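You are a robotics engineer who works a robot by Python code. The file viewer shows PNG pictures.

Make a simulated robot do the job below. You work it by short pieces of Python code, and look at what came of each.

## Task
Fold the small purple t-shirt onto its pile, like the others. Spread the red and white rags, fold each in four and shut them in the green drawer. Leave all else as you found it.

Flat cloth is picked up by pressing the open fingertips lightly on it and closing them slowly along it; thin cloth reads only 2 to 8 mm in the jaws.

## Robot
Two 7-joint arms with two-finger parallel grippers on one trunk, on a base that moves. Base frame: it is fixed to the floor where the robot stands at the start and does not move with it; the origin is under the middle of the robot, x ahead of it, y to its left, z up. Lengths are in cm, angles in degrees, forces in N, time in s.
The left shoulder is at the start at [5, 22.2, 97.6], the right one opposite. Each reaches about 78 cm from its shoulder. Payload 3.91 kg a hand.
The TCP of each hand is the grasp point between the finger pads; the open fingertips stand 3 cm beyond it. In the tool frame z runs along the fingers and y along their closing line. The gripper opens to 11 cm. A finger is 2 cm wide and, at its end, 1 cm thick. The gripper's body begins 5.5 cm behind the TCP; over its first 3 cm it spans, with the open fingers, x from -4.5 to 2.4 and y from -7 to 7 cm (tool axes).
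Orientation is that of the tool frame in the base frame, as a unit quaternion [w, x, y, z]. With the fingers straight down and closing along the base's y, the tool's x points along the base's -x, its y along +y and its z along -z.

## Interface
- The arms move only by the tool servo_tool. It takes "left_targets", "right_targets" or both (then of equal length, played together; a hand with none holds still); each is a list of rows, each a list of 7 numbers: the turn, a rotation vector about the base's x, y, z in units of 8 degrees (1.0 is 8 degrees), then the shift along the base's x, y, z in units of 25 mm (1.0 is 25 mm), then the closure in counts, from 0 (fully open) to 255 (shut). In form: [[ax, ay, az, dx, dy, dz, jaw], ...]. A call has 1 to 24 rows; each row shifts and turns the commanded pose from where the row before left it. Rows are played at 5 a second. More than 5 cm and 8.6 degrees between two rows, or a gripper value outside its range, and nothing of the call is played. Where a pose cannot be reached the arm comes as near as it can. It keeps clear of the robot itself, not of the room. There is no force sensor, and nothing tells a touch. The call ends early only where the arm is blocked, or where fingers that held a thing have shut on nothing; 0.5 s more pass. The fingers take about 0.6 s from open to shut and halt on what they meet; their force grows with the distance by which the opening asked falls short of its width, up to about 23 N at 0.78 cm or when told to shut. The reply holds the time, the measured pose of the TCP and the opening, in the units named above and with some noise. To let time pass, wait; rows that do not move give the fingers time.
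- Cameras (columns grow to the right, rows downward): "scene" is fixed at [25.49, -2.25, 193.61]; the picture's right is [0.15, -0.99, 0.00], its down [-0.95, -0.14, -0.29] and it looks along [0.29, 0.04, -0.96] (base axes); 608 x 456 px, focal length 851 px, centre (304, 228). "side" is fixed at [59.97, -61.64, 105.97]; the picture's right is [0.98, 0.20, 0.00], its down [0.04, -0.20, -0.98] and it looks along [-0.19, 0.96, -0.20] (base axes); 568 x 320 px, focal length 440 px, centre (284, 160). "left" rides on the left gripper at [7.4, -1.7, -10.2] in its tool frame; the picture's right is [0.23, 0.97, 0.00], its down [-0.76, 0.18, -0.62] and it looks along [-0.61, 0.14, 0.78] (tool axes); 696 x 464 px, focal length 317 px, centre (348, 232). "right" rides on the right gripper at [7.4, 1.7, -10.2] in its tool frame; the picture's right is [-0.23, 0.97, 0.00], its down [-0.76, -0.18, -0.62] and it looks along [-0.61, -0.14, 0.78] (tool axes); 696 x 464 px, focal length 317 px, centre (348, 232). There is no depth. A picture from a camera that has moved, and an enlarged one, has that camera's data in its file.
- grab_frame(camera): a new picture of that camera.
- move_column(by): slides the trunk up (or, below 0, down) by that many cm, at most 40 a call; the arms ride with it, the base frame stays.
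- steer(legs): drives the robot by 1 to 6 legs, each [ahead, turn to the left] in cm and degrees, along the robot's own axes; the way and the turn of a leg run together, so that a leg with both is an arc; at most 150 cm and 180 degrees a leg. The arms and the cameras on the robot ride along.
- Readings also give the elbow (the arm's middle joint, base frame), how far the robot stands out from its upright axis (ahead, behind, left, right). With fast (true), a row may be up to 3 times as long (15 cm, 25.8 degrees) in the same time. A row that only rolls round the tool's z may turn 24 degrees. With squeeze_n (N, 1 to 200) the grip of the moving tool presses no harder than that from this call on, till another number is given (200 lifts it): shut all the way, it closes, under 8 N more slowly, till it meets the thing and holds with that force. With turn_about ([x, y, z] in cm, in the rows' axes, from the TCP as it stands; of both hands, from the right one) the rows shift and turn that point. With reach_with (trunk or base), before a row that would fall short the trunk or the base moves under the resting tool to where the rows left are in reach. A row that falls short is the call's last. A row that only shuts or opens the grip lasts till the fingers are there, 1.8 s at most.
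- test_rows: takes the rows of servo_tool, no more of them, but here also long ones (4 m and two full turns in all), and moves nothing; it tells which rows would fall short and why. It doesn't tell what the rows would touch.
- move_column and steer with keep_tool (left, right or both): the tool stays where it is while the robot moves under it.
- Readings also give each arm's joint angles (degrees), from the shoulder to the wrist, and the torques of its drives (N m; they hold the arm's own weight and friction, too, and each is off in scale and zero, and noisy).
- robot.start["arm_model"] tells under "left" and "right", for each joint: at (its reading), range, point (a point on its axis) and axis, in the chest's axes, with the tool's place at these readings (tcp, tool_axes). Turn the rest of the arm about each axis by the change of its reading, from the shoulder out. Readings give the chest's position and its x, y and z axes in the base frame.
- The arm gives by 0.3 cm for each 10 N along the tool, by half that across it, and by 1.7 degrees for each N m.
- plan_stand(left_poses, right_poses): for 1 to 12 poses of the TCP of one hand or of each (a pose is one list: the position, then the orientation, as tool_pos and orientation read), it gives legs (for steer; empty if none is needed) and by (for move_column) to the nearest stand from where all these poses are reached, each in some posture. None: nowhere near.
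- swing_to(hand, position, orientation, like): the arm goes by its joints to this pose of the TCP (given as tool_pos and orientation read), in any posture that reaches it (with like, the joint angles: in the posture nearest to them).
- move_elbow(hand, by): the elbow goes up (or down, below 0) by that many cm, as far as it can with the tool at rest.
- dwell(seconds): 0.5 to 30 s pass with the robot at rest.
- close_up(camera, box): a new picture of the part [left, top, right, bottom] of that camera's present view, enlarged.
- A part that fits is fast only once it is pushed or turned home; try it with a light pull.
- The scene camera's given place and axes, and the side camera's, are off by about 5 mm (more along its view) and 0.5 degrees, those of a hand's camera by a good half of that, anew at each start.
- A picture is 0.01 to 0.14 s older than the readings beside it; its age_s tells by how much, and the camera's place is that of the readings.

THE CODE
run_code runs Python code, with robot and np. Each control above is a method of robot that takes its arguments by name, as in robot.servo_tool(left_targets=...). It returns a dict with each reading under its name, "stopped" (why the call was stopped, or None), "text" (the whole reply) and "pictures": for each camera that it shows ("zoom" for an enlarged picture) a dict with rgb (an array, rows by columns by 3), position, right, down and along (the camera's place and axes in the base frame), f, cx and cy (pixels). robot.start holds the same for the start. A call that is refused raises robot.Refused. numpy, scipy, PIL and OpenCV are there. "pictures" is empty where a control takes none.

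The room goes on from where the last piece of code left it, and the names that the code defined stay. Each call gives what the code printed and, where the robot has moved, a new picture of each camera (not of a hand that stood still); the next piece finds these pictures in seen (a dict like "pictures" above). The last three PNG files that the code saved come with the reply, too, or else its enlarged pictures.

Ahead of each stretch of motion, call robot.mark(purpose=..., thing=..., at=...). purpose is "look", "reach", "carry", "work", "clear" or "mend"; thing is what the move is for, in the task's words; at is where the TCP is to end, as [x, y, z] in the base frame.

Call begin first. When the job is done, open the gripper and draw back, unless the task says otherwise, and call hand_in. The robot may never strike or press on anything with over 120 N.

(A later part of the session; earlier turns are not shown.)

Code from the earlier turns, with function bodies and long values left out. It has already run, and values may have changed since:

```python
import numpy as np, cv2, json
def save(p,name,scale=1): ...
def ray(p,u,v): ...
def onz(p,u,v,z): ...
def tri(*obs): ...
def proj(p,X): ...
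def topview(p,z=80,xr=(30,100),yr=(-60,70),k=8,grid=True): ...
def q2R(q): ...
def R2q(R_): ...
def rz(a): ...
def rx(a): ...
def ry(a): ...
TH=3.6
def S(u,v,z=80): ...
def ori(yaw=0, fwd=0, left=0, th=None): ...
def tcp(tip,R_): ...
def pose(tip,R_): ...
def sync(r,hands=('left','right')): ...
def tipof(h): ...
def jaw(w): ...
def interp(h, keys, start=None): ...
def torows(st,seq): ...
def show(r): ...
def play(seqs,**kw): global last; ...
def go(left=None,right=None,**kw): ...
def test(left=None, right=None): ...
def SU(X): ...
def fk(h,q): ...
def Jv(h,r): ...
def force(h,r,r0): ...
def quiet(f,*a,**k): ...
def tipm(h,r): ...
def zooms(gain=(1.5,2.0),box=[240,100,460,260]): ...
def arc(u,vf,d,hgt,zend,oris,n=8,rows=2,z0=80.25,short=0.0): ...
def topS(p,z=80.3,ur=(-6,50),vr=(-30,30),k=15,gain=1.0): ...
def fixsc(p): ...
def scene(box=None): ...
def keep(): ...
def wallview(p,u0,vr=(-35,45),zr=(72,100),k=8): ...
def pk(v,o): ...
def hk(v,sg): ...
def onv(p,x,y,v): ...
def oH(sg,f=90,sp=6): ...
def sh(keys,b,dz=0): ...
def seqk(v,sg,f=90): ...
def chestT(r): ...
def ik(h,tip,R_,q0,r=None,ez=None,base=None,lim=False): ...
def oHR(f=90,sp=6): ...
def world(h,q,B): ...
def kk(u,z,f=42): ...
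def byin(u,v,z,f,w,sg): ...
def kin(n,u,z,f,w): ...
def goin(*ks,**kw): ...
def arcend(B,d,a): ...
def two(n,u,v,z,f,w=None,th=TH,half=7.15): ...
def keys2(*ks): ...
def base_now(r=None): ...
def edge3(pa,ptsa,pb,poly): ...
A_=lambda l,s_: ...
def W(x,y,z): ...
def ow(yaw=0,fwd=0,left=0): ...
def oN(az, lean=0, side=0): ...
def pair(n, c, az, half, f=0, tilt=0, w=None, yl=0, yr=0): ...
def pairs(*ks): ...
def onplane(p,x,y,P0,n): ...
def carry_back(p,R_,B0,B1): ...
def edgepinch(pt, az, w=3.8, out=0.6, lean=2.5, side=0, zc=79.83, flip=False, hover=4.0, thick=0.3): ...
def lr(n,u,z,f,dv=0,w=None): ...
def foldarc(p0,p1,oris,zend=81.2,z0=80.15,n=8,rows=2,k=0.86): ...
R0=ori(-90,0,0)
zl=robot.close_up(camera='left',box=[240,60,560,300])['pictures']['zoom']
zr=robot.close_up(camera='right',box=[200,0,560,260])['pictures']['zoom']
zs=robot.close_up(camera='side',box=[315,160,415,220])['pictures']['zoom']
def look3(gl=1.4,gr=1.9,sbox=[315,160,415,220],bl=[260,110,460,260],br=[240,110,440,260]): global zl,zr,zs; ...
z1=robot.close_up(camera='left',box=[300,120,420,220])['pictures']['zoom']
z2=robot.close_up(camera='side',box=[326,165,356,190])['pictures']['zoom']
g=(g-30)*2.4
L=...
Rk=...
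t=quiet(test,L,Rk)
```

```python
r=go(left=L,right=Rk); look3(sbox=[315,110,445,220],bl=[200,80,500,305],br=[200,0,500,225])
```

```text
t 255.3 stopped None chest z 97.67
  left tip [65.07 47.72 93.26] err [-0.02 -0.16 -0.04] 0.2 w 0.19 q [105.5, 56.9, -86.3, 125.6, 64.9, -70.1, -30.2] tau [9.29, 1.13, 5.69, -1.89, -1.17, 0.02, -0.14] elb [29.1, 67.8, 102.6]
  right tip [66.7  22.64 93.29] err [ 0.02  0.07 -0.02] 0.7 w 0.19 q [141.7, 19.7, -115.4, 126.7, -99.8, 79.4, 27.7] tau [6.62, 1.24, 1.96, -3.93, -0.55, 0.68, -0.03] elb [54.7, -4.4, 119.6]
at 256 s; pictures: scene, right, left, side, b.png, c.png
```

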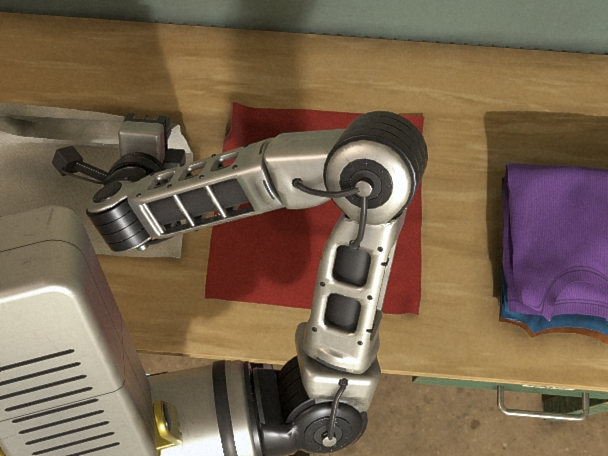

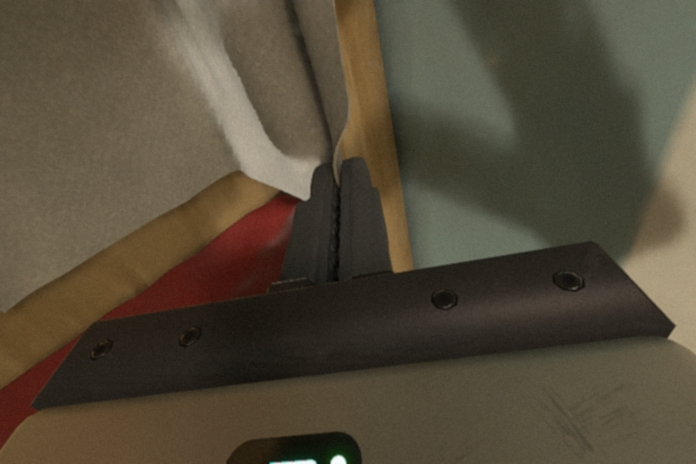

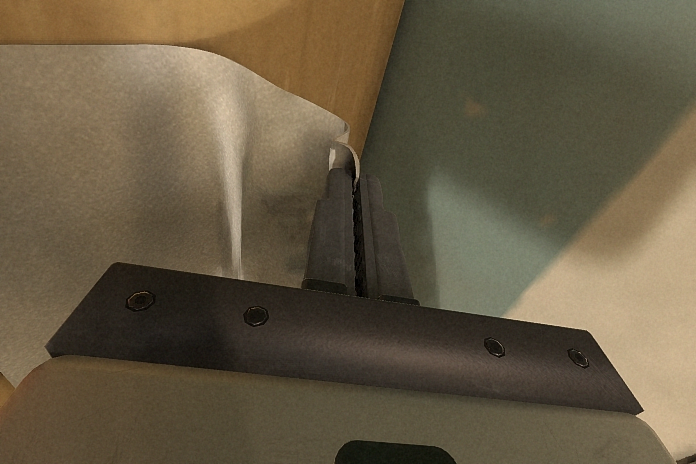

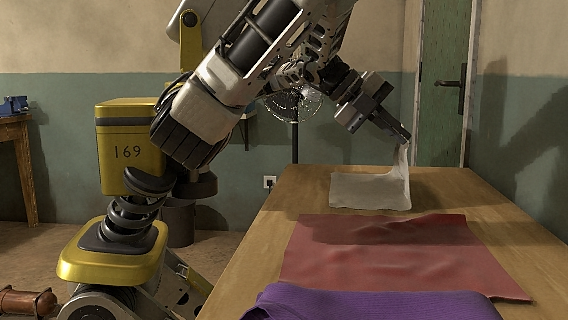

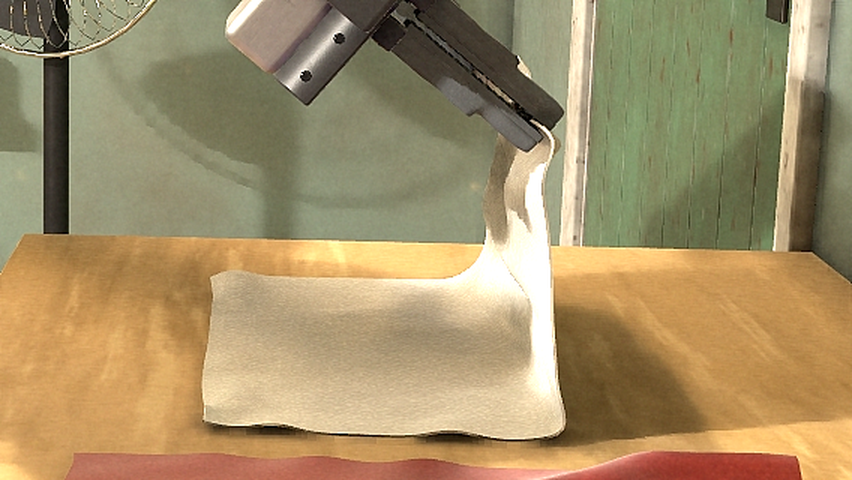

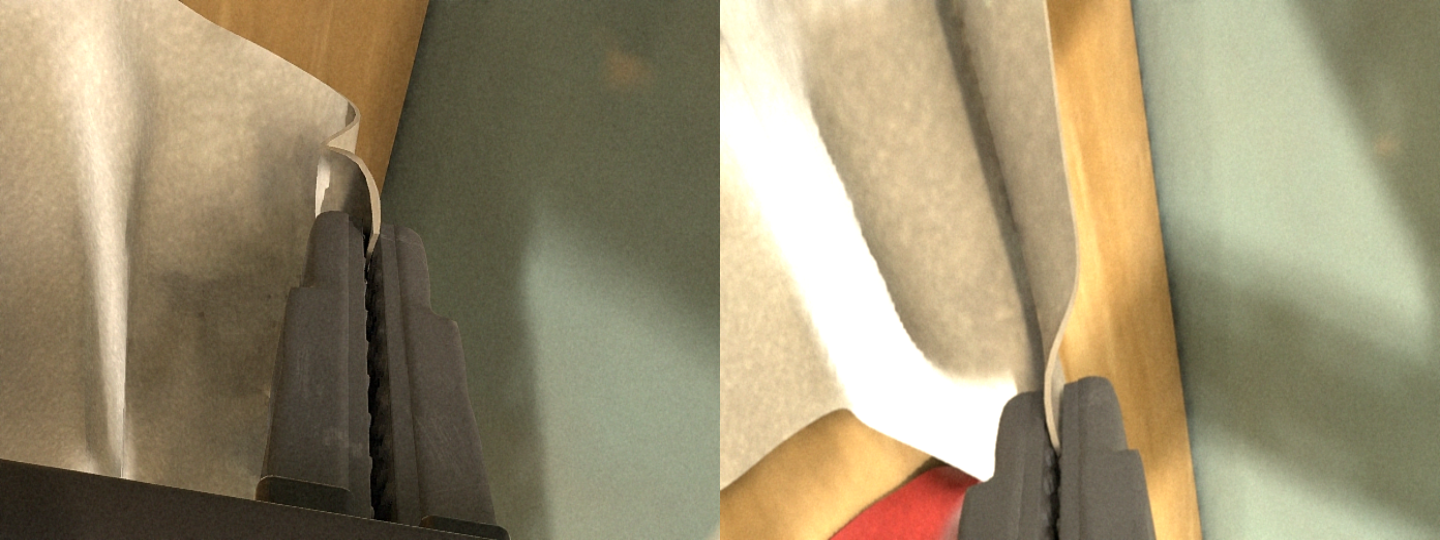

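```python
for nm,(x,y) in dict(nr=(205,421),nl=(213,276),foldr=(560,436)).items():
    print(nm,SU(onz(zs,x/1.5,y/1.5,80.2)))
pr=robot.grab_frame(camera='right')['pictures']['right']; pl=robot.grab_frame(camera='left')['pictures']['left']
save(np.hstack([topS(pl,80.15,(5,30),(30,52),25,1.4),topS(pr,80.15,(5,30),(14,36),25,1.6)]),'a.png')
sc=scene([0,60,260,300]); save(topS(sc,80.15,(0,40),(10,52),20),'b.png')
print(base_now())
```

```text
nr [10.7  17.57 80.2 ]
nl [10.2 45.1 80.2]
foldr [25.82 17.53 80.2 ]
(22.74, 17.08, 18.61974989946037, 97.67)
at 256 s; pictures: a.png, b.png
```

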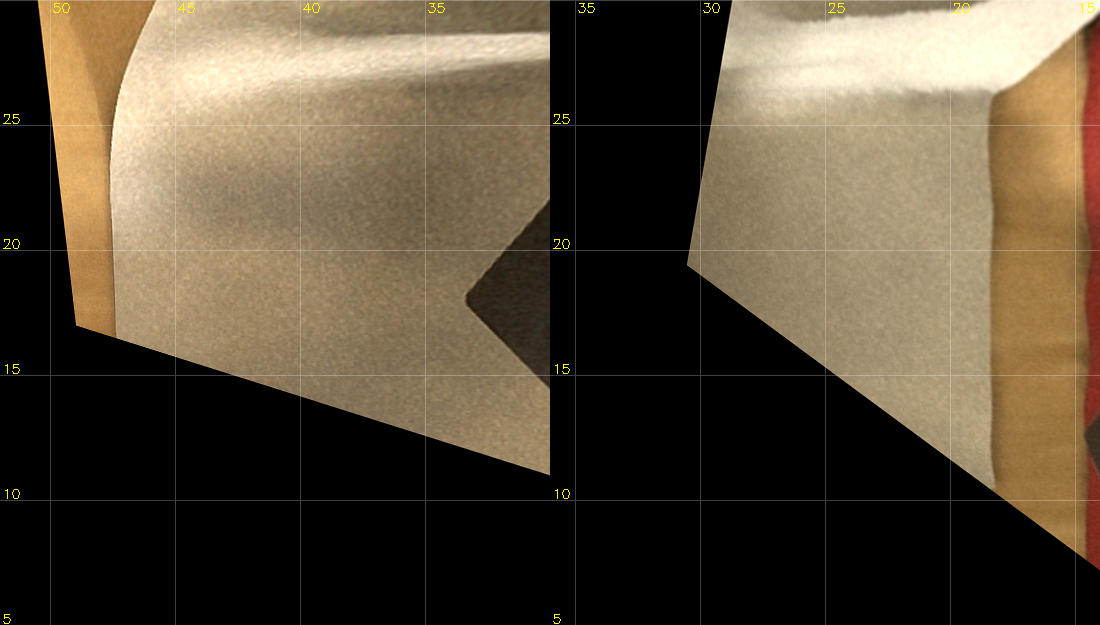

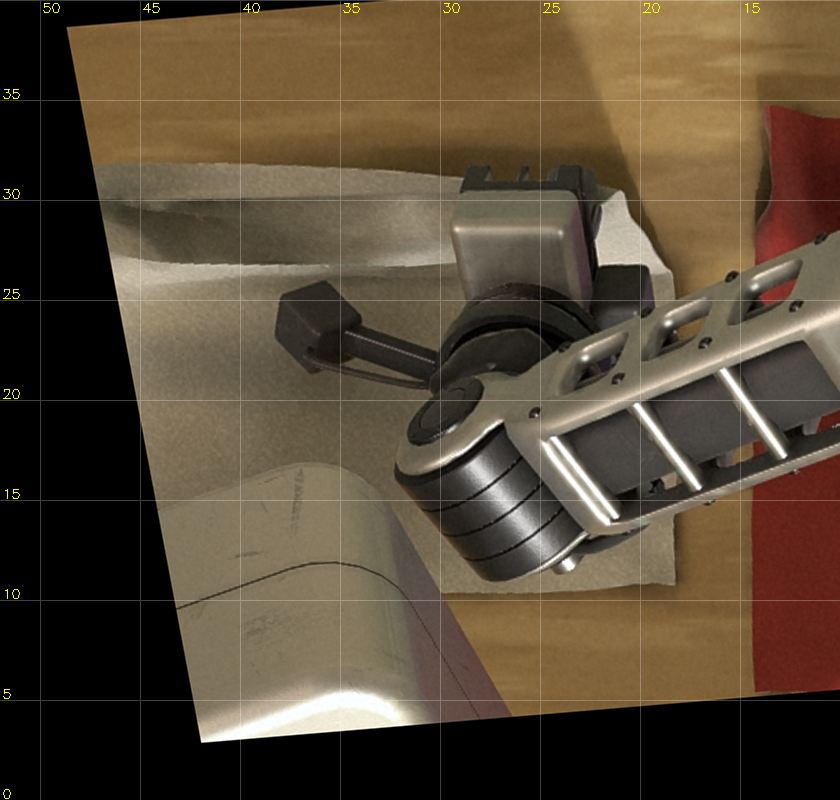

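```python
robot.mark(purpose='mend',thing='white rag',at=tcp(S(12.7,20.1,81.2),ori(-90,46,0)).tolist())
r=robot.steer(legs=[[-11,0]],keep_tool='both'); last=r; print(r['text'][:200]); show(r); print(base_now())
Rl=ori(-90,50,0); Re=ori(-90,46,0)
pts=[(2,21.4,92.3,Rl),(2,17.6,90.1,Rl),(2,14.8,86.8,Rl),(2,13.3,83.8,Re),(3,12.7,81.25,Re)]
L=[(n,S(u,45.5,z),R_,0) for n,u,z,R_ in pts]; Rk=[(n,S(u,20.0,z),R_,0) for n,u,z,R_ in pts]
t=quiet(test,L+[(1,S(7.5,45.5,82),Re,0)],Rk+[(1,S(7.5,20,82),Re,0)]); print(t['text'][:600])
if 'every row' in t['text'] and r['stopped'] is None:
    r=go(left=L,right=Rk); look3(sbox=[305,150,425,220],bl=[200,80,500,305],br=[200,0,500,225])
```

```text
clock: 258.8
left_tool_pos: [62.68, 47.57, 95.2]
left_orientation: [0.291, 0.62, 0.661, 0.307]
left_grip_width: 0.19
left_joint angles: [102.5, 45.6, -88.3, 99.5, 66.6, -61.2, -43.7]
left_joint torque
t 258.8 stopped None chest z 97.65
  left tip [64.98 47.71 93.27] err [-0.11 -0.17 -0.03] 0.2 w 0.19 q [102.5, 45.6, -88.3, 99.5, 66.6, -61.2, -43.7] tau [12.56, 1.64, 6.22, -1.79, -1.13, 0.14, -0.2] elb [24.1, 61.9, 102.5]
  right tip [66.53 22.6  93.25] err [-0.15  0.03 -0.05] 0.7 w 0.19 q [133.1, 17.6, -120.6, 105.5, -105.3, 71.6, 13.1] tau [8.95, 1.8, 2.66, -4.1, -0.78, 0.67, 0.01] elb [47.1, -5.9, 116.6]
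(12.22, 13.53, 18.61974989946037, 97.65)
every row is in reach
t 261.9 stopped None chest z 97.67
  left tip [52.68 46.75 81.18] err [-0.14 -0.24 -0.07] 0.3 w 0.19 q [90.2, 64.0, -93.0, 129.4, 49.0, -60.7, -28.2] tau [9.15, 1.35, 5.16, -0.9, -1.12, -0.16, -0.19] elb [15.7, 65.5, 97.6]
  right tip [54.23 21.63 81.19] err [-0.19  0.03 -0.06] 0.9 w 0.19 q [125.7, 7.9, -121.7, 126.6, -112.7, 78.5, 45.2] tau [7.68, 2.08, 2.08, -1.9, -0.04, 0.74, 0.01] elb [48.3, -0.3, 114.2]
at 262 s; pictures: scene, right, left, side, b.png, c.png
```

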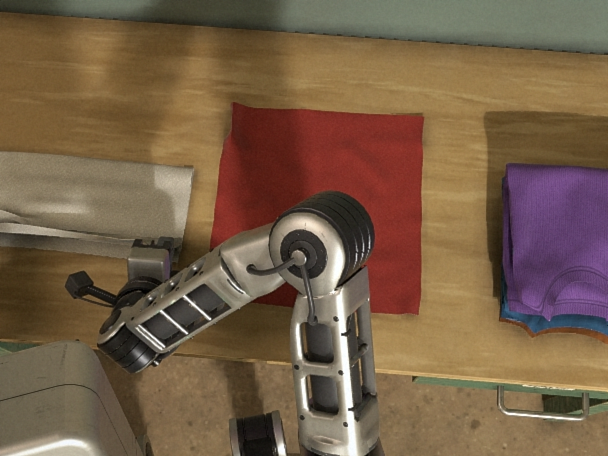

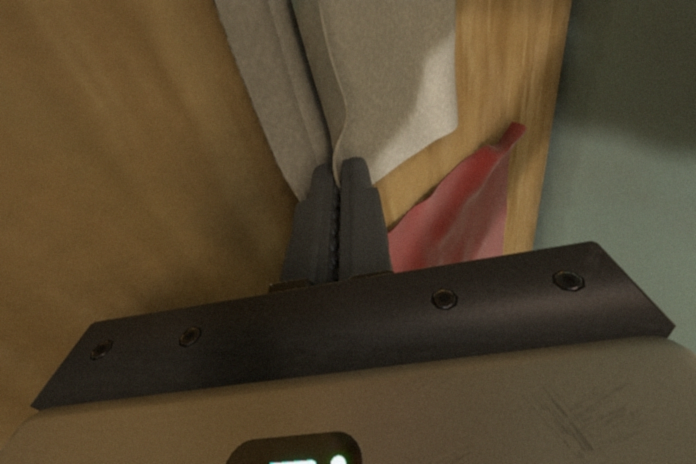

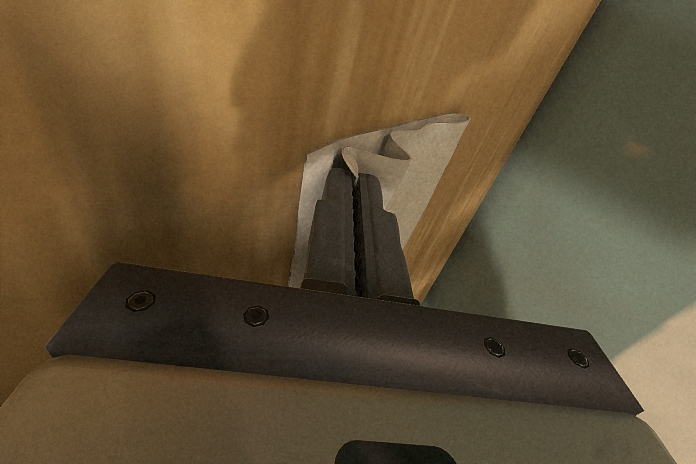

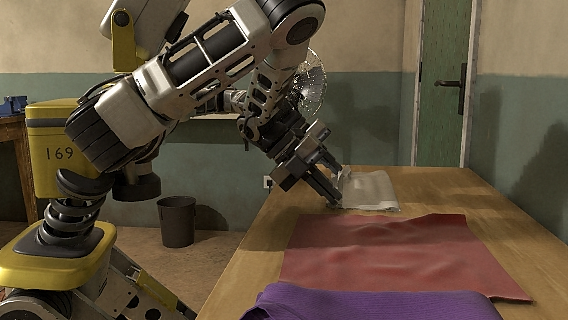

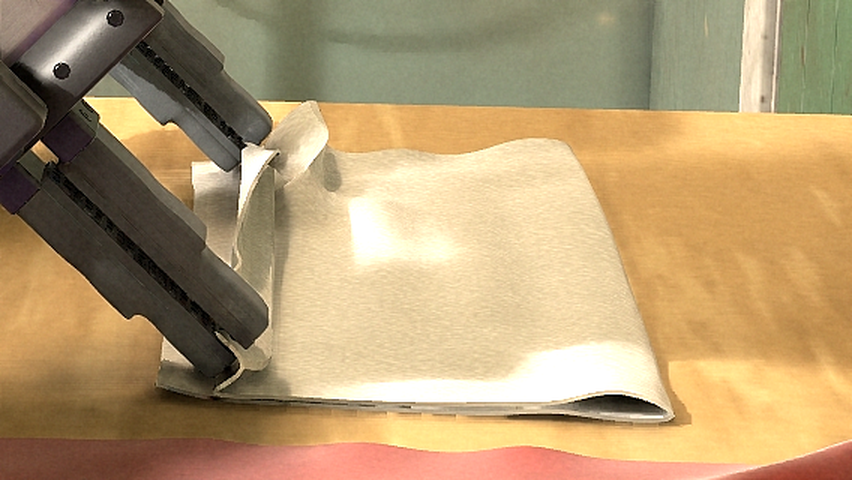

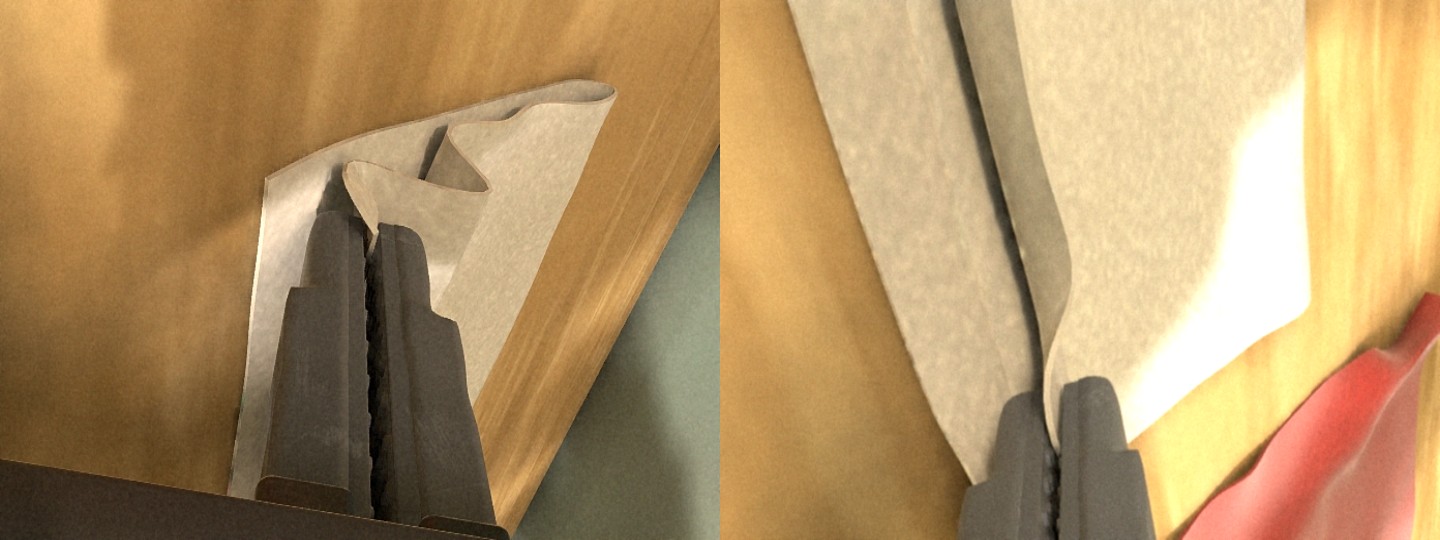

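```python
for nm,(x,y,z) in dict(nr=(157,388,80.2),crease=(215,393,80.3),foldr=(672,415,80.3),nl=(192,165,80.3),foldl=(565,141,81)).items():
    print(nm,SU(onz(zs,x/1.5,y/1.5,z)), SU(onv(zs,x/1.5,y/1.5,18.3 if nm[-1]!='l' else 47.3)))
k=696/720
for nm,(x,y,z) in dict(nl=(267,179,80.2),fold=(615,92,80.6),low=(450,125,80.3),top=(488,190,83),edge=(347,165,81.5),grip=(375,232,82)).items():
    print(nm,SU(onz(zl,x*zl['rgb'].shape[1]/720,y*zl['rgb'].shape[0]/540,z)),SU(onv(zl,x*zl['rgb'].shape[1]/720,y*zl['rgb'].shape[0]/540,47.2)))
sc=scene([0,100,240,300]); save(topS(sc,80.3,(4,32),(12,48),30),'a.png')
z1=robot.close_up(camera='left',box=[290,100,480,230])['pictures']['zoom']; save(np.clip(z1['rgb']*1.5,0,255),'b.png',1.6)
z2=robot.close_up(camera='side',box=[322,165,372,215])['pictures']['zoom']; save(np.clip(z2['rgb']*1.3,0,255),'c.png',2)
```

```text
nr [10.03 17.4  80.2 ] [-31.85  19.54  79.91]
crease [11.64 16.86 80.3 ] [-30.22  19.44  79.84]
foldr [23.91 16.59 80.3 ] [-17.72  18.65  79.75]
nl [10.16 43.77 80.3 ] [-29.96  48.48  79.45]
foldl [23.63 46.46 81.  ] [-16.33  47.62  80.81]
nl [10.34 46.68 80.2 ] [-30.42  48.41  80.96]
fold [25.23 47.05 80.6 ] [-15.43  47.46  80.82]
low [16.17 47.   80.3 ] [-24.37  48.03  80.61]
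top [13.87 47.23 83.  ] [-26.09  48.13  82.96]
edge [11.05 47.47 81.5 ] [-28.49  48.28  81.12]
grip [11.75 46.29 82.  ] [-29.7   48.36  83.  ]
at 262 s; pictures: a.png, b.png, c.png
```

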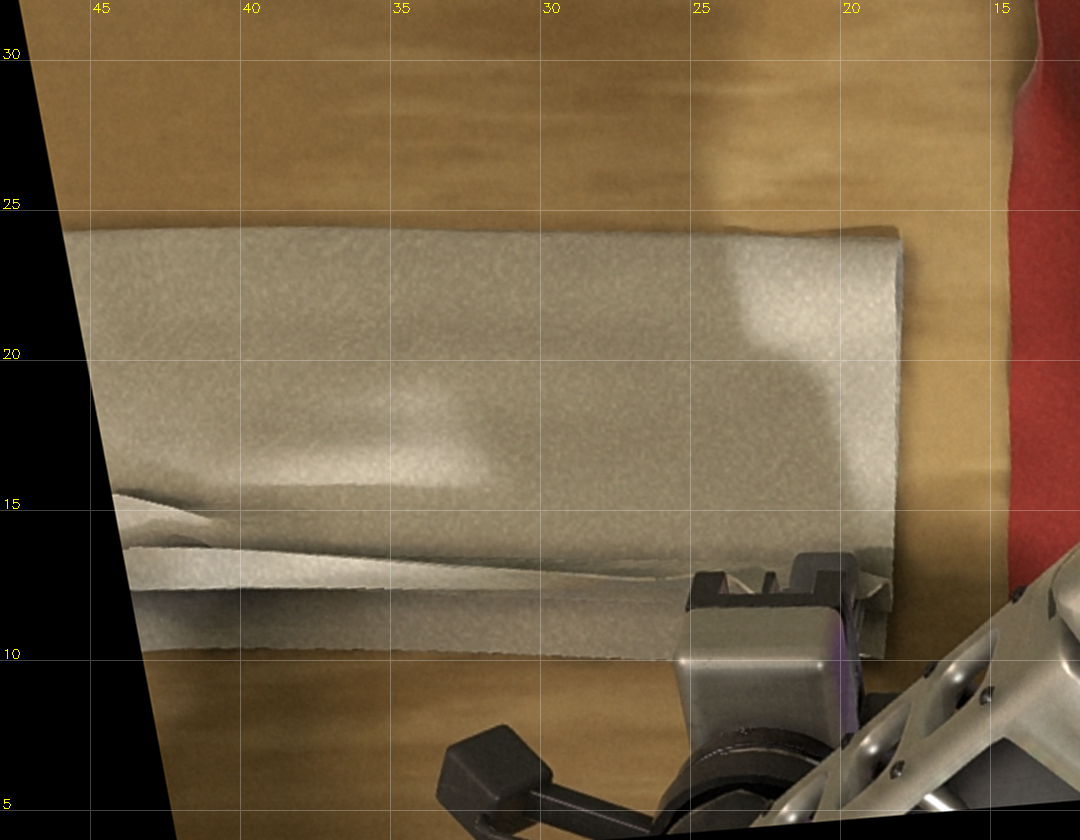

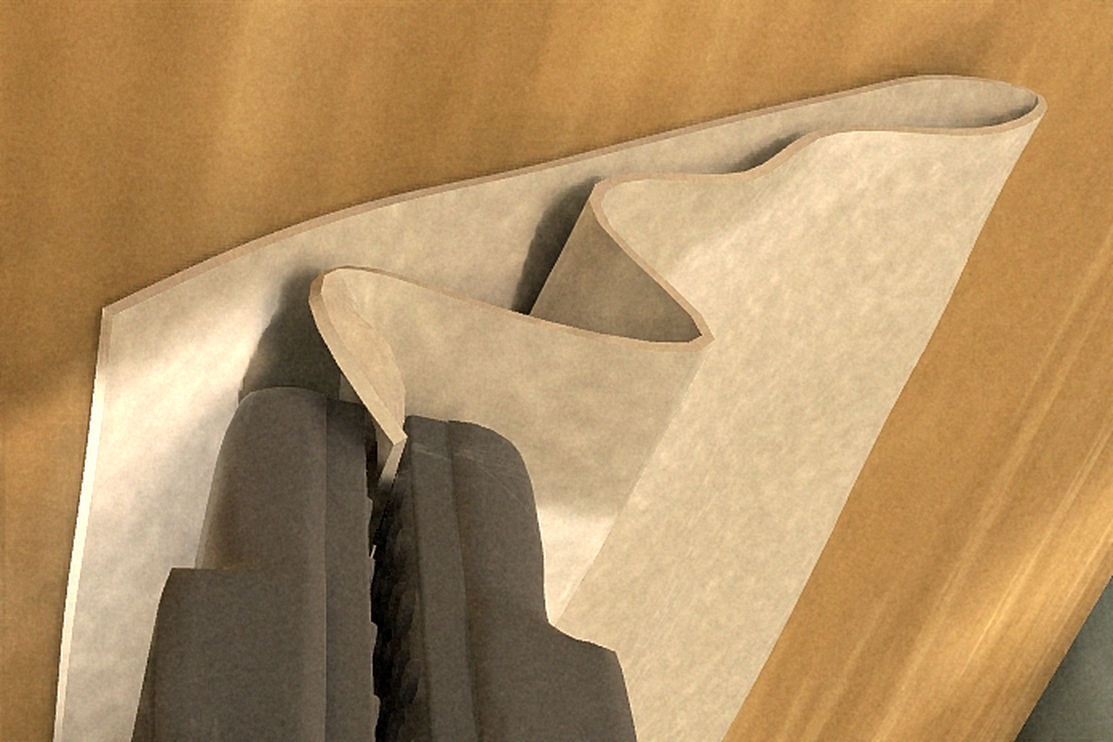

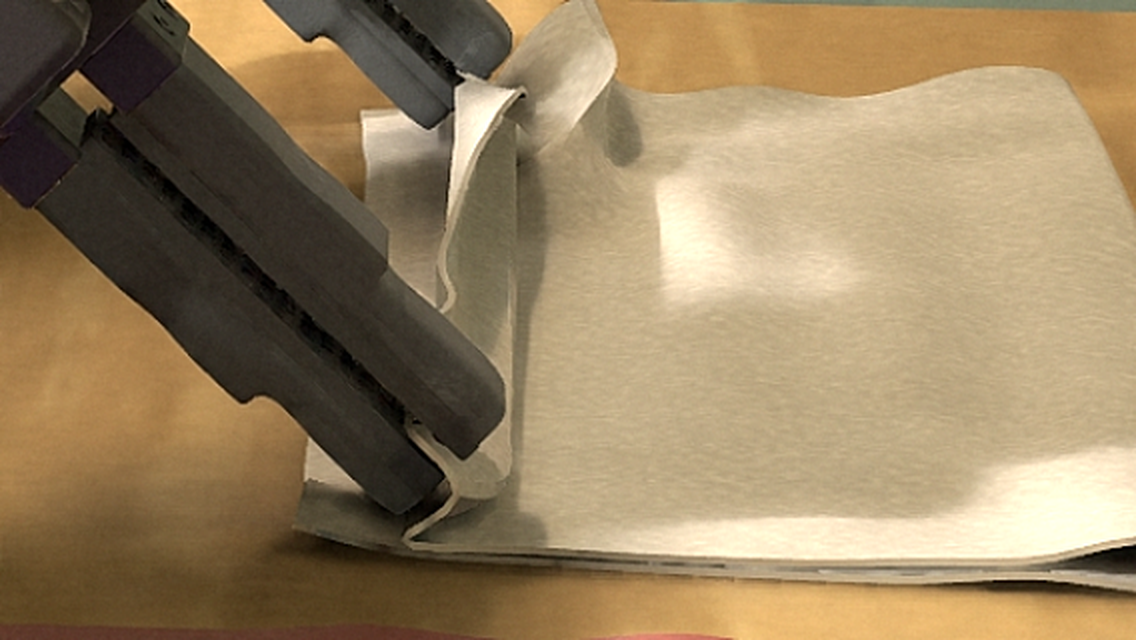

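```python
robot.mark(purpose='mend',thing='white rag',at=tcp(S(8.9,20.0,81.0),Re).tolist())
L=[(4,S(9.0,45.6,81.4),Re,0),(2,S(7.9,45.6,81.05),Re,0)]; Rk=[(4,S(10.0,20.0,81.4),Re,0),(2,S(9.0,20.0,81.05),Re,0)]
r=go(left=L,right=Rk); look3(sbox=[300,155,410,217],bl=[260,80,500,260],br=[200,0,500,225])
```

```text
t 263.6 stopped None chest z 97.75
  left tip [47.94 46.55 80.99] err [-0.09 -0.24 -0.06] 0.3 w 0.19 q [90.5, 71.8, -94.4, 139.1, 46.9, -61.6, -26.2] tau [7.24, 2.46, 5.71, -0.93, -1.13, -0.2, -0.21] elb [11.6, 66.0, 97.7]
  right tip [50.61 21.52 81.03] err [-0.11  0.14 -0.02] 1.1 w 0.19 q [125.9, 4.0, -118.5, 130.4, -110.2, 82.2, 51.5] tau [6.64, 1.59, 1.86, -1.65, 0.34, 0.67, 0.04] elb [47.6, 1.7, 114.4]
at 264 s; pictures: scene, right, left, side, b.png, c.png
```

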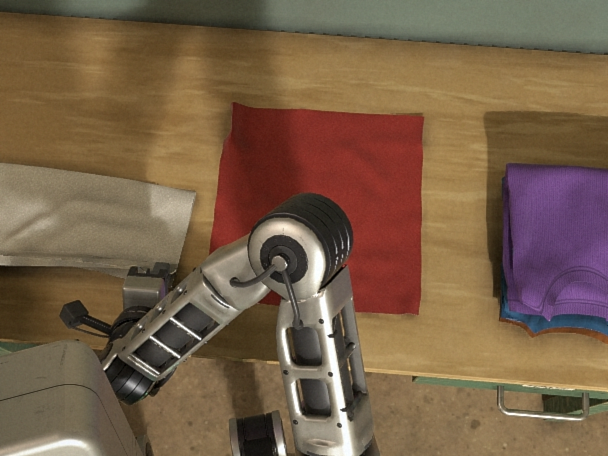

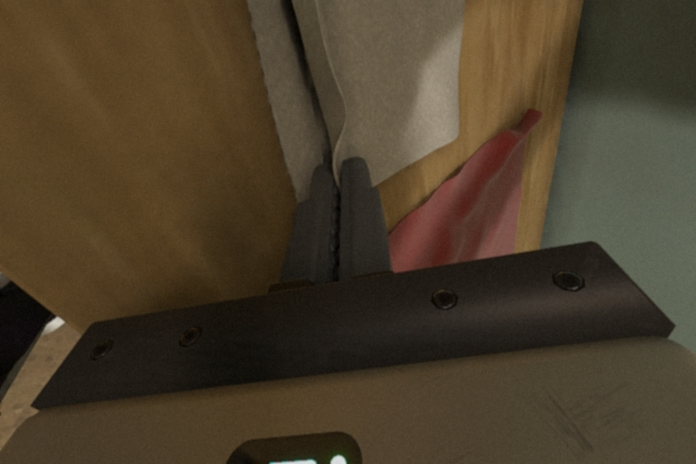

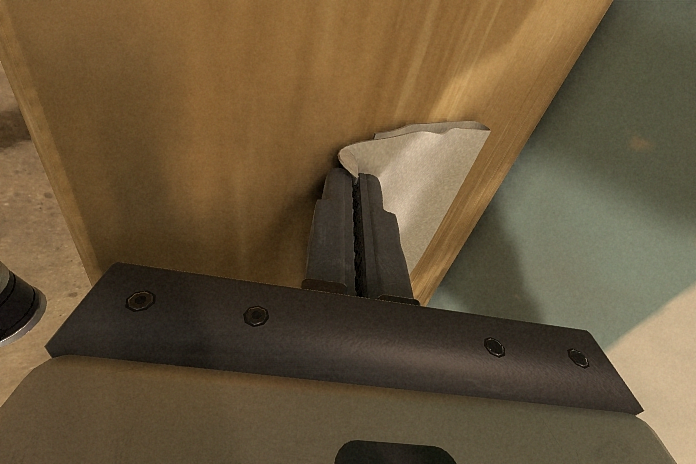

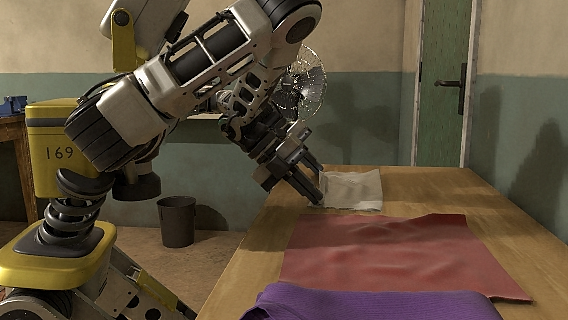

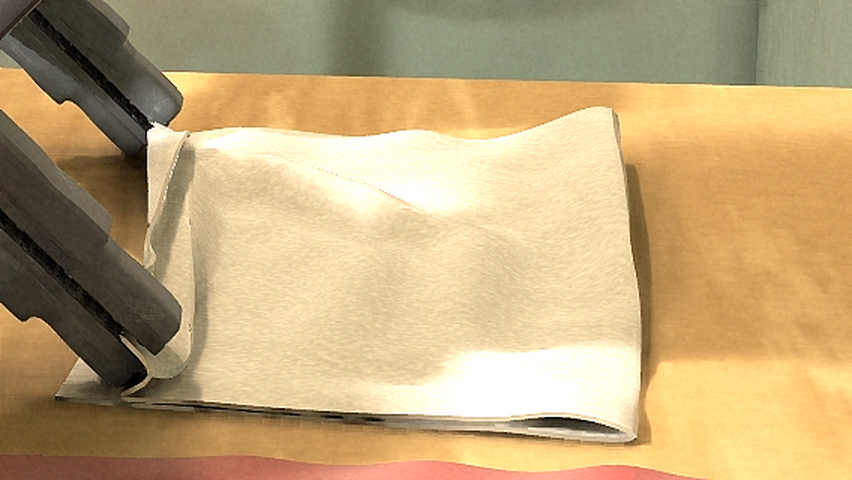

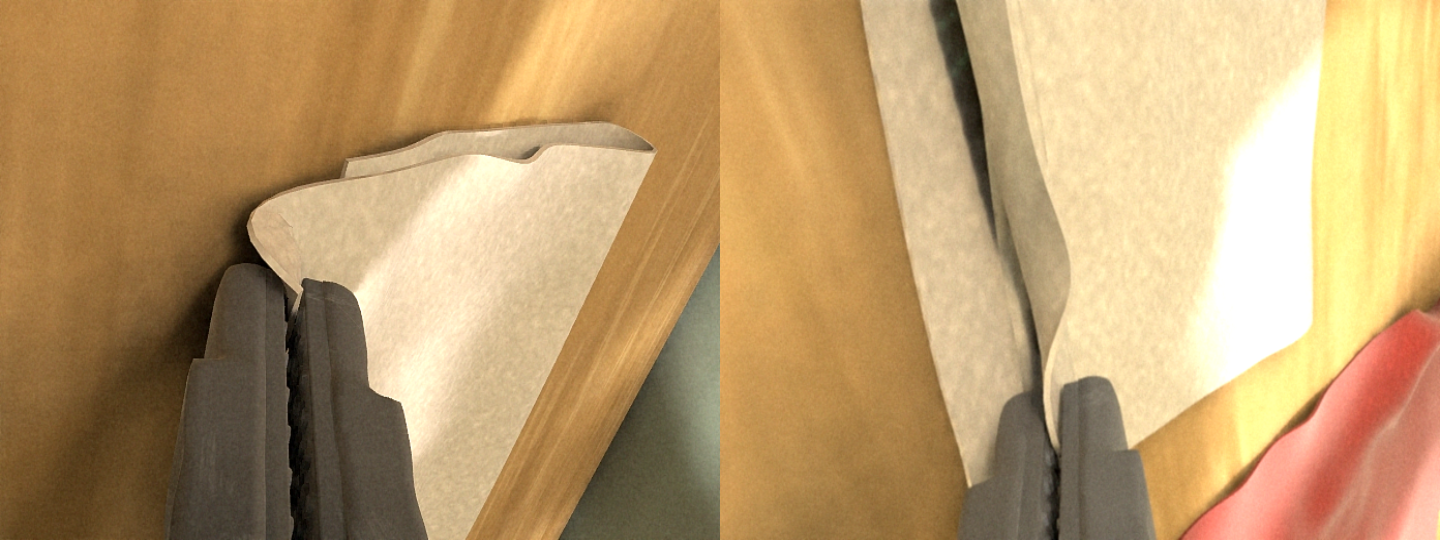

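```python
robot.mark(purpose='mend',thing='white rag',at=tcp(S(11,22,85.5),R0).tolist())
L=[(2,S(7.9,45.6,81.5),Re,1.3),(2,S(5.6,45.6,82.0),Re,1.3),(3,S(7,43,86.5),ori(-90,25,0),1.3),(4,S(11.5,38,86),R0,1.0)]
Rk=[(2,S(9.0,20,81.5),Re,1.3),(2,S(6.6,20,83.4),Re,1.3),(3,S(7.5,20.5,87),ori(-90,25,0),1.3),(4,S(11.5,21.5,86),R0,1.0)]
t=quiet(test,L,Rk); print(t['text'][:300])
if 'every row' in t['text']:
    r=go(left=L,right=Rk); look3(sbox=[300,155,410,217],bl=[200,20,560,290],br=[180,0,540,270])
    save(np.hstack([topS(zl,80.4,(0,26),(28,50),28,1.4),topS(zr,80.4,(0,26),(14,36),28,1.8)]),'a.png')
```

```text
every row is in reach
t 266.5 stopped None chest z 97.64
  left tip [52.   39.26 85.89] err [-0.09 -0.18 -0.11] 0.3 w 1.01 q [103.8, 31.2, -89.7, 92.2, 102.3, -96.9, -43.1] tau [13.08, 0.85, 5.98, -0.38, -0.22, 0.23, -0.1] elb [29.9, 57.4, 104.0]
  right tip [53.01 23.01 85.92] err [-0.11 -0.02 -0.08] 1.1 w 1.01 q [115.6, 21.2, -102.3, 96.5, -66.3, 84.1, -3.4] tau [10.02, 0.45, 3.94, -2.51, -0.1, -0.17, 0.0] elb [51.4, -6.1, 109.6]
at 267 s; pictures: scene, right, left, side, b.png, c.png, a.png
```

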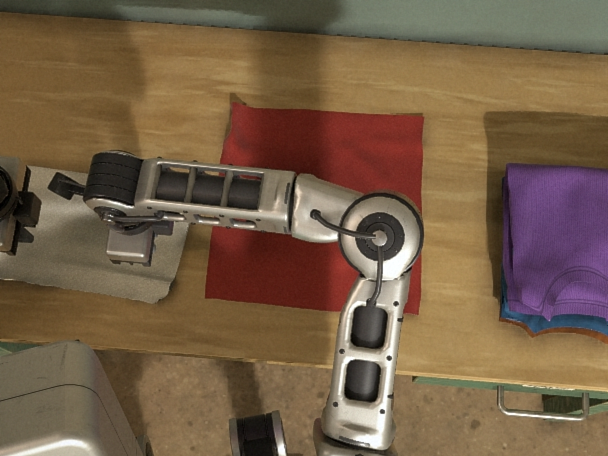

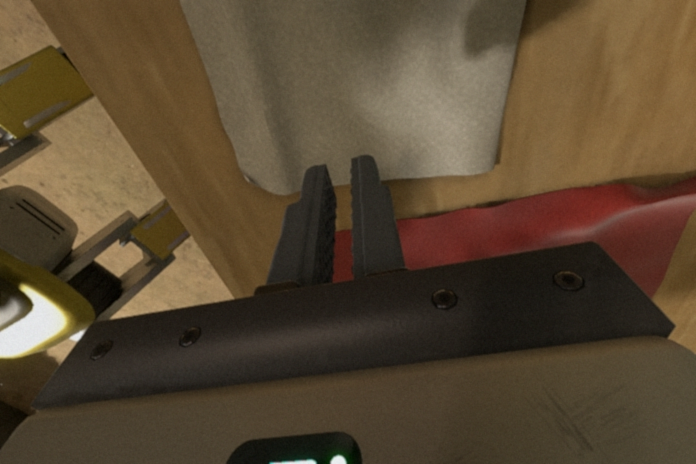

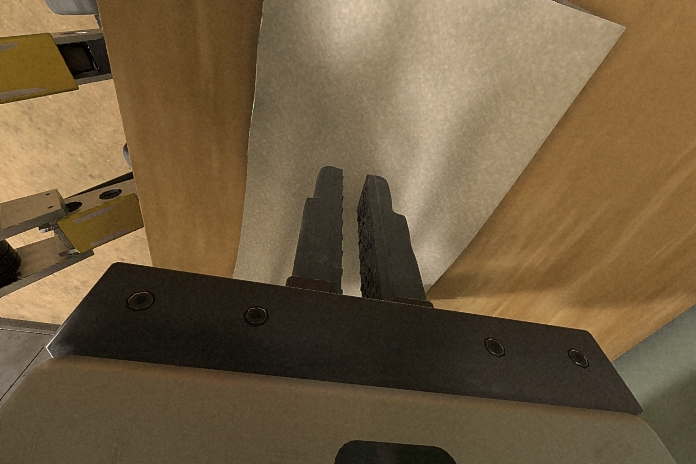

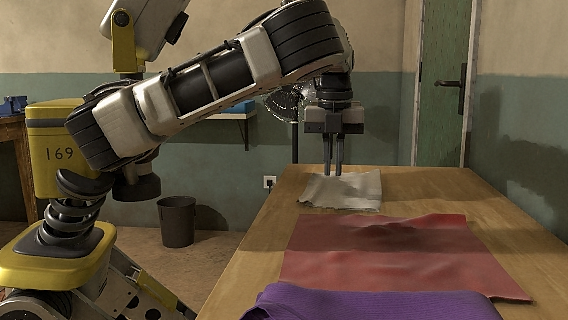

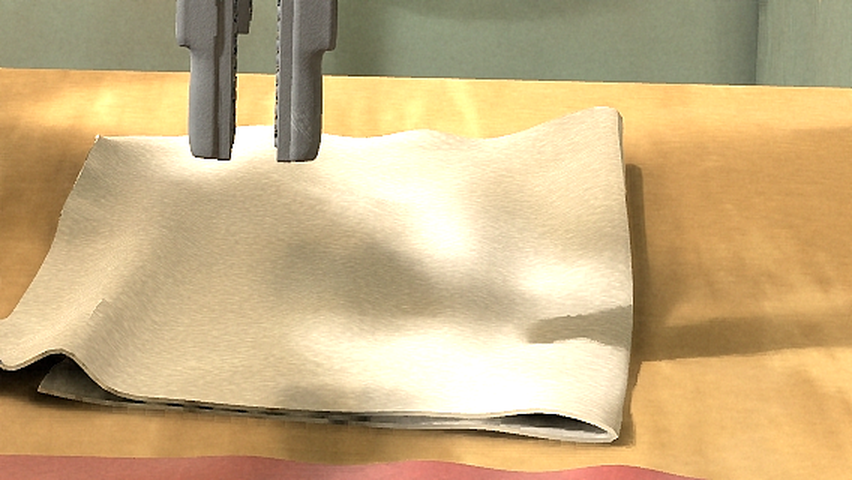

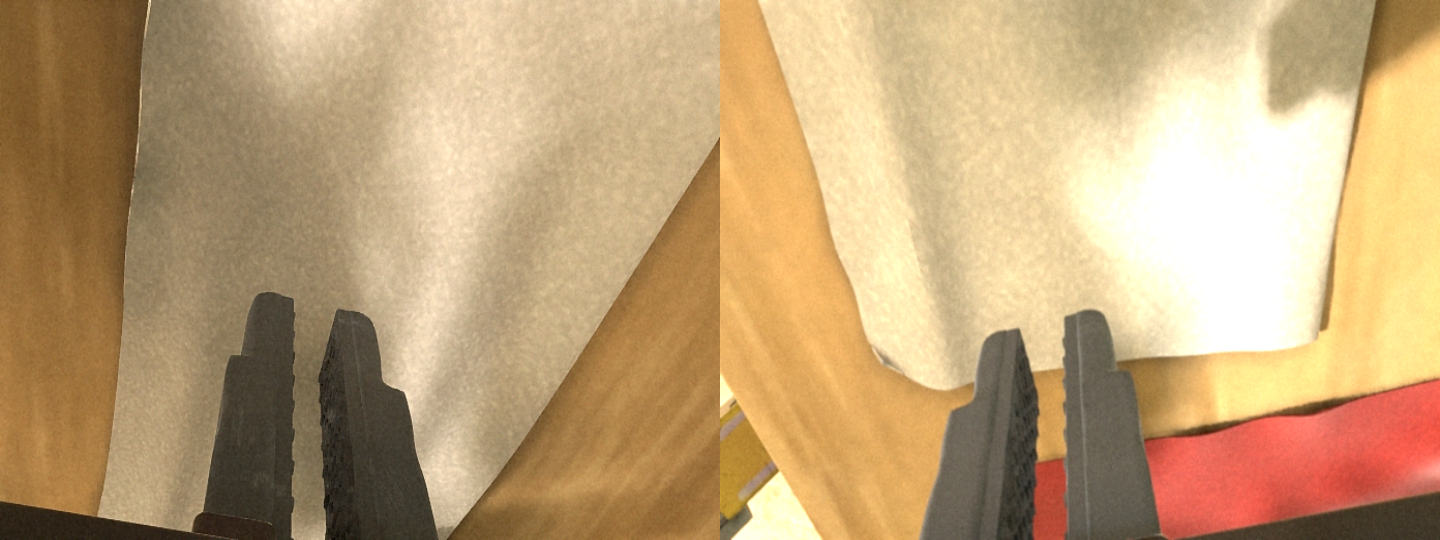

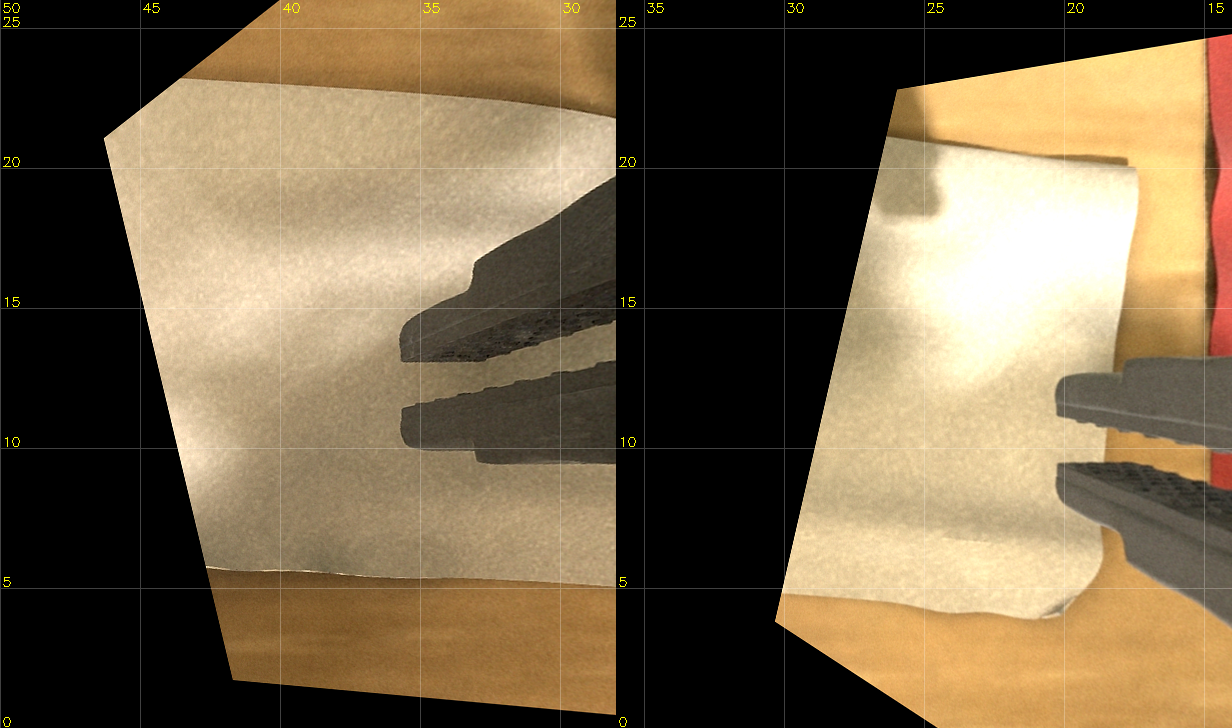

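```python
pl=robot.grab_frame(camera='left')['pictures']['left']
z1=robot.close_up(camera='left',box=[480,0,660,120])['pictures']['zoom']; save(np.clip(z1['rgb']*1.5,0,255),'b.png',1.2)
save(topS(pl,80.4,(0,26),(28,50),28,1.4),'a.png')
z2=robot.close_up(camera='side',box=[290,160,390,220])['pictures']['zoom']; save(np.clip(z2['rgb']*1.2,0,255),'c.png',2)
for nm,(x,y,z) in dict(nr=(38,391,80.2),foldr=(618,438,80.3),nl=(97,137,80.5),foldl=(617,112,82)).items():
    print(nm,SU(onz(zs,x/1.5,y/1.5,z)))
```

```text
nr [ 6.01 17.54 80.2 ]
foldr [20.   15.44 80.3 ]
nl [ 5.57 43.78 80.5 ]
foldl [21.96 43.08 82.  ]
at 267 s; pictures: b.png, a.png, c.png
```

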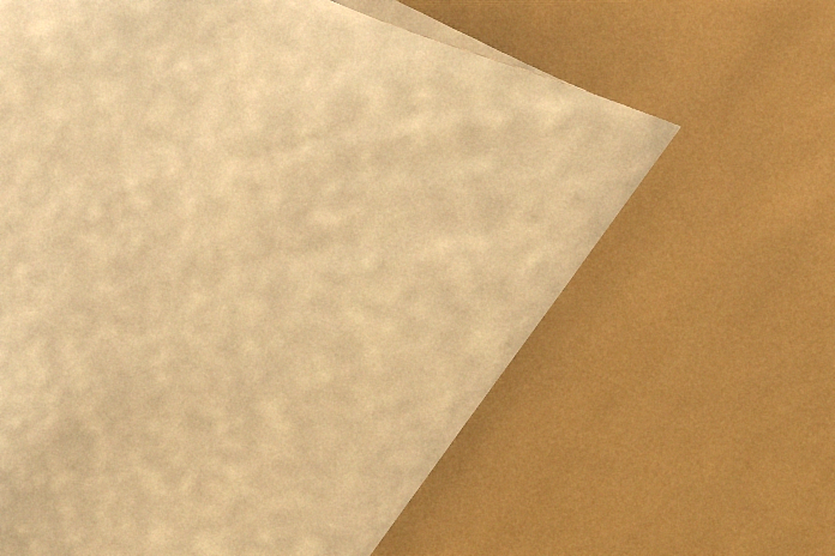

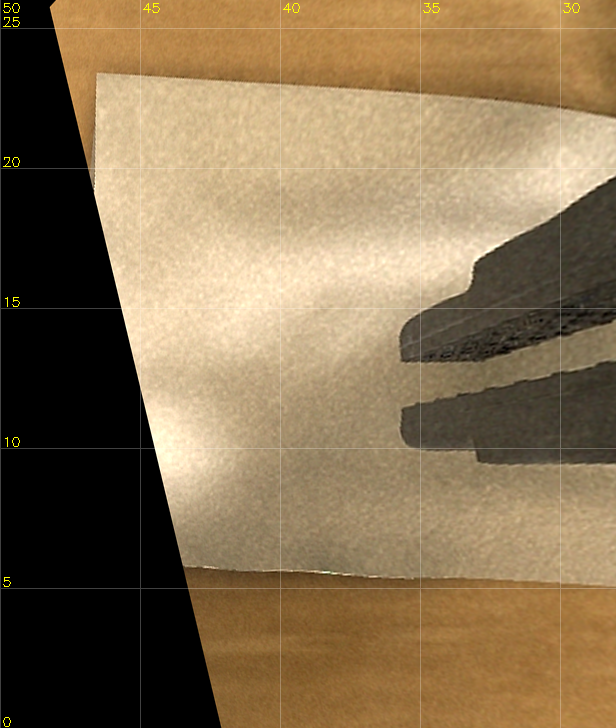

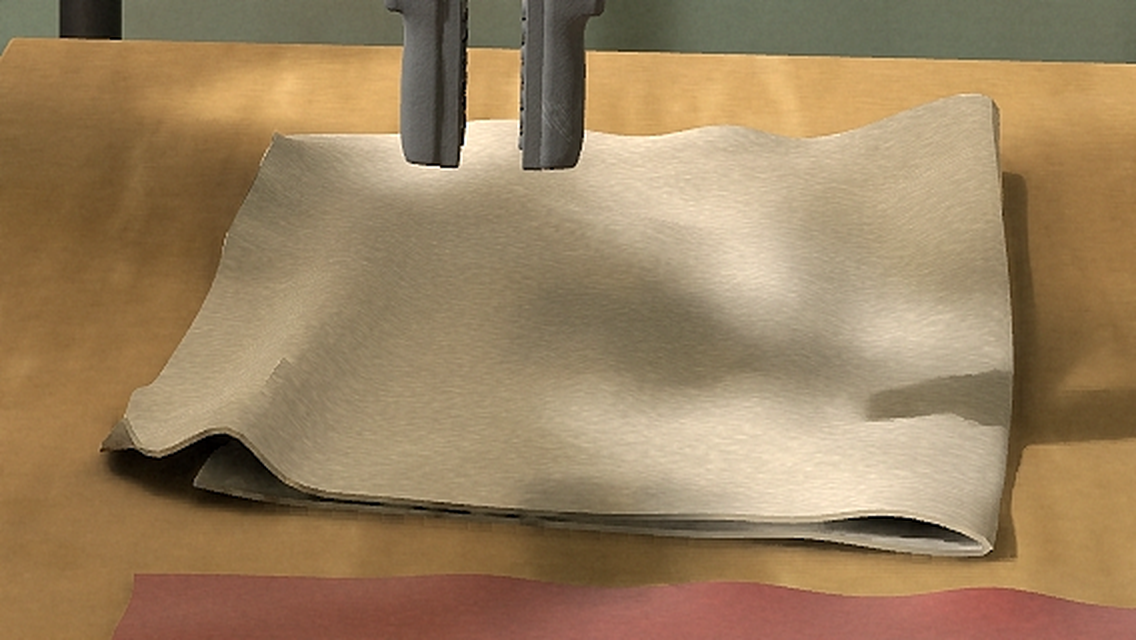

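```python
Rk_=Re; P=tcp(S(7.8,45.4,81.0),Rk_)
cam=dict(position=P+Rk_.apply([7.4,-1.7,-10.2]),right=Rk_.apply([0.23,0.97,0]),down=Rk_.apply([-0.76,0.18,-0.62]),along=Rk_.apply([-0.61,0.14,0.78]),f=317,cx=348,cy=232)
print('bottom left corner',SU(onz(cam,375,133.3,80.2)))
hl,dl,cl=edgepinch(S(5.8,44.8,80),TH+3,w=2.9,out=0.7,lean=2.5,hover=2.5)
hr,dr,cr=edgepinch(S(3.95,21.5,80),TH+3,w=2.8,out=0.8,lean=3.5,hover=2.5,zc=79.87)
print(SU(hl[0]),SU(hr[0]),(hl[1]*R0.inv()).as_rotvec()*57.3)
robot.mark(purpose='mend',thing='white rag',at=tcp(dr[1][1],hr[1]).tolist())
L=[(4,)+hl]+dl; Rk=[(4,)+hr]+dr
t=quiet(test,[k for k in L if k[1] is not None],[k for k in Rk if k[1] is not None]); print(t['text'][:300])
if 'every row' in t['text']:
    r=go(left=L,right=Rk); look3(sbox=[285,160,385,217])
```

```text
bottom left corner [ 9.95 47.24 80.2 ]
[ 6.55 44.84 82.5 ] [ 4.55 21.53 82.5 ] [ 0.2222775  -2.49057054  2.99974493]
every row is in reach
t 268.6 stopped None chest z 97.66
  left tip [46.62 45.85 80.13] err [-0.11 -0.11  0.3 ] 0.3 w 2.9 q [99.1, 49.6, -92.9, 108.9, 95.1, -90.1, -42.6] tau [7.41, -0.75, 4.1, -0.24, -0.2, 0.23, -0.13] elb [22.5, 63.0, 100.9]
  right tip [46.02 22.65 80.15] err [-0.16  0.03  0.28] 0.9 w 2.78 q [115.2, 18.8, -106.4, 114.0, -74.2, 73.7, 11.9] tau [6.66, -0.7, 2.93, -1.78, 0.16, -0.22, 0.0] elb [51.5, -4.9, 109.4]
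at 269 s; pictures: scene, right, left, side, b.png, c.png
```

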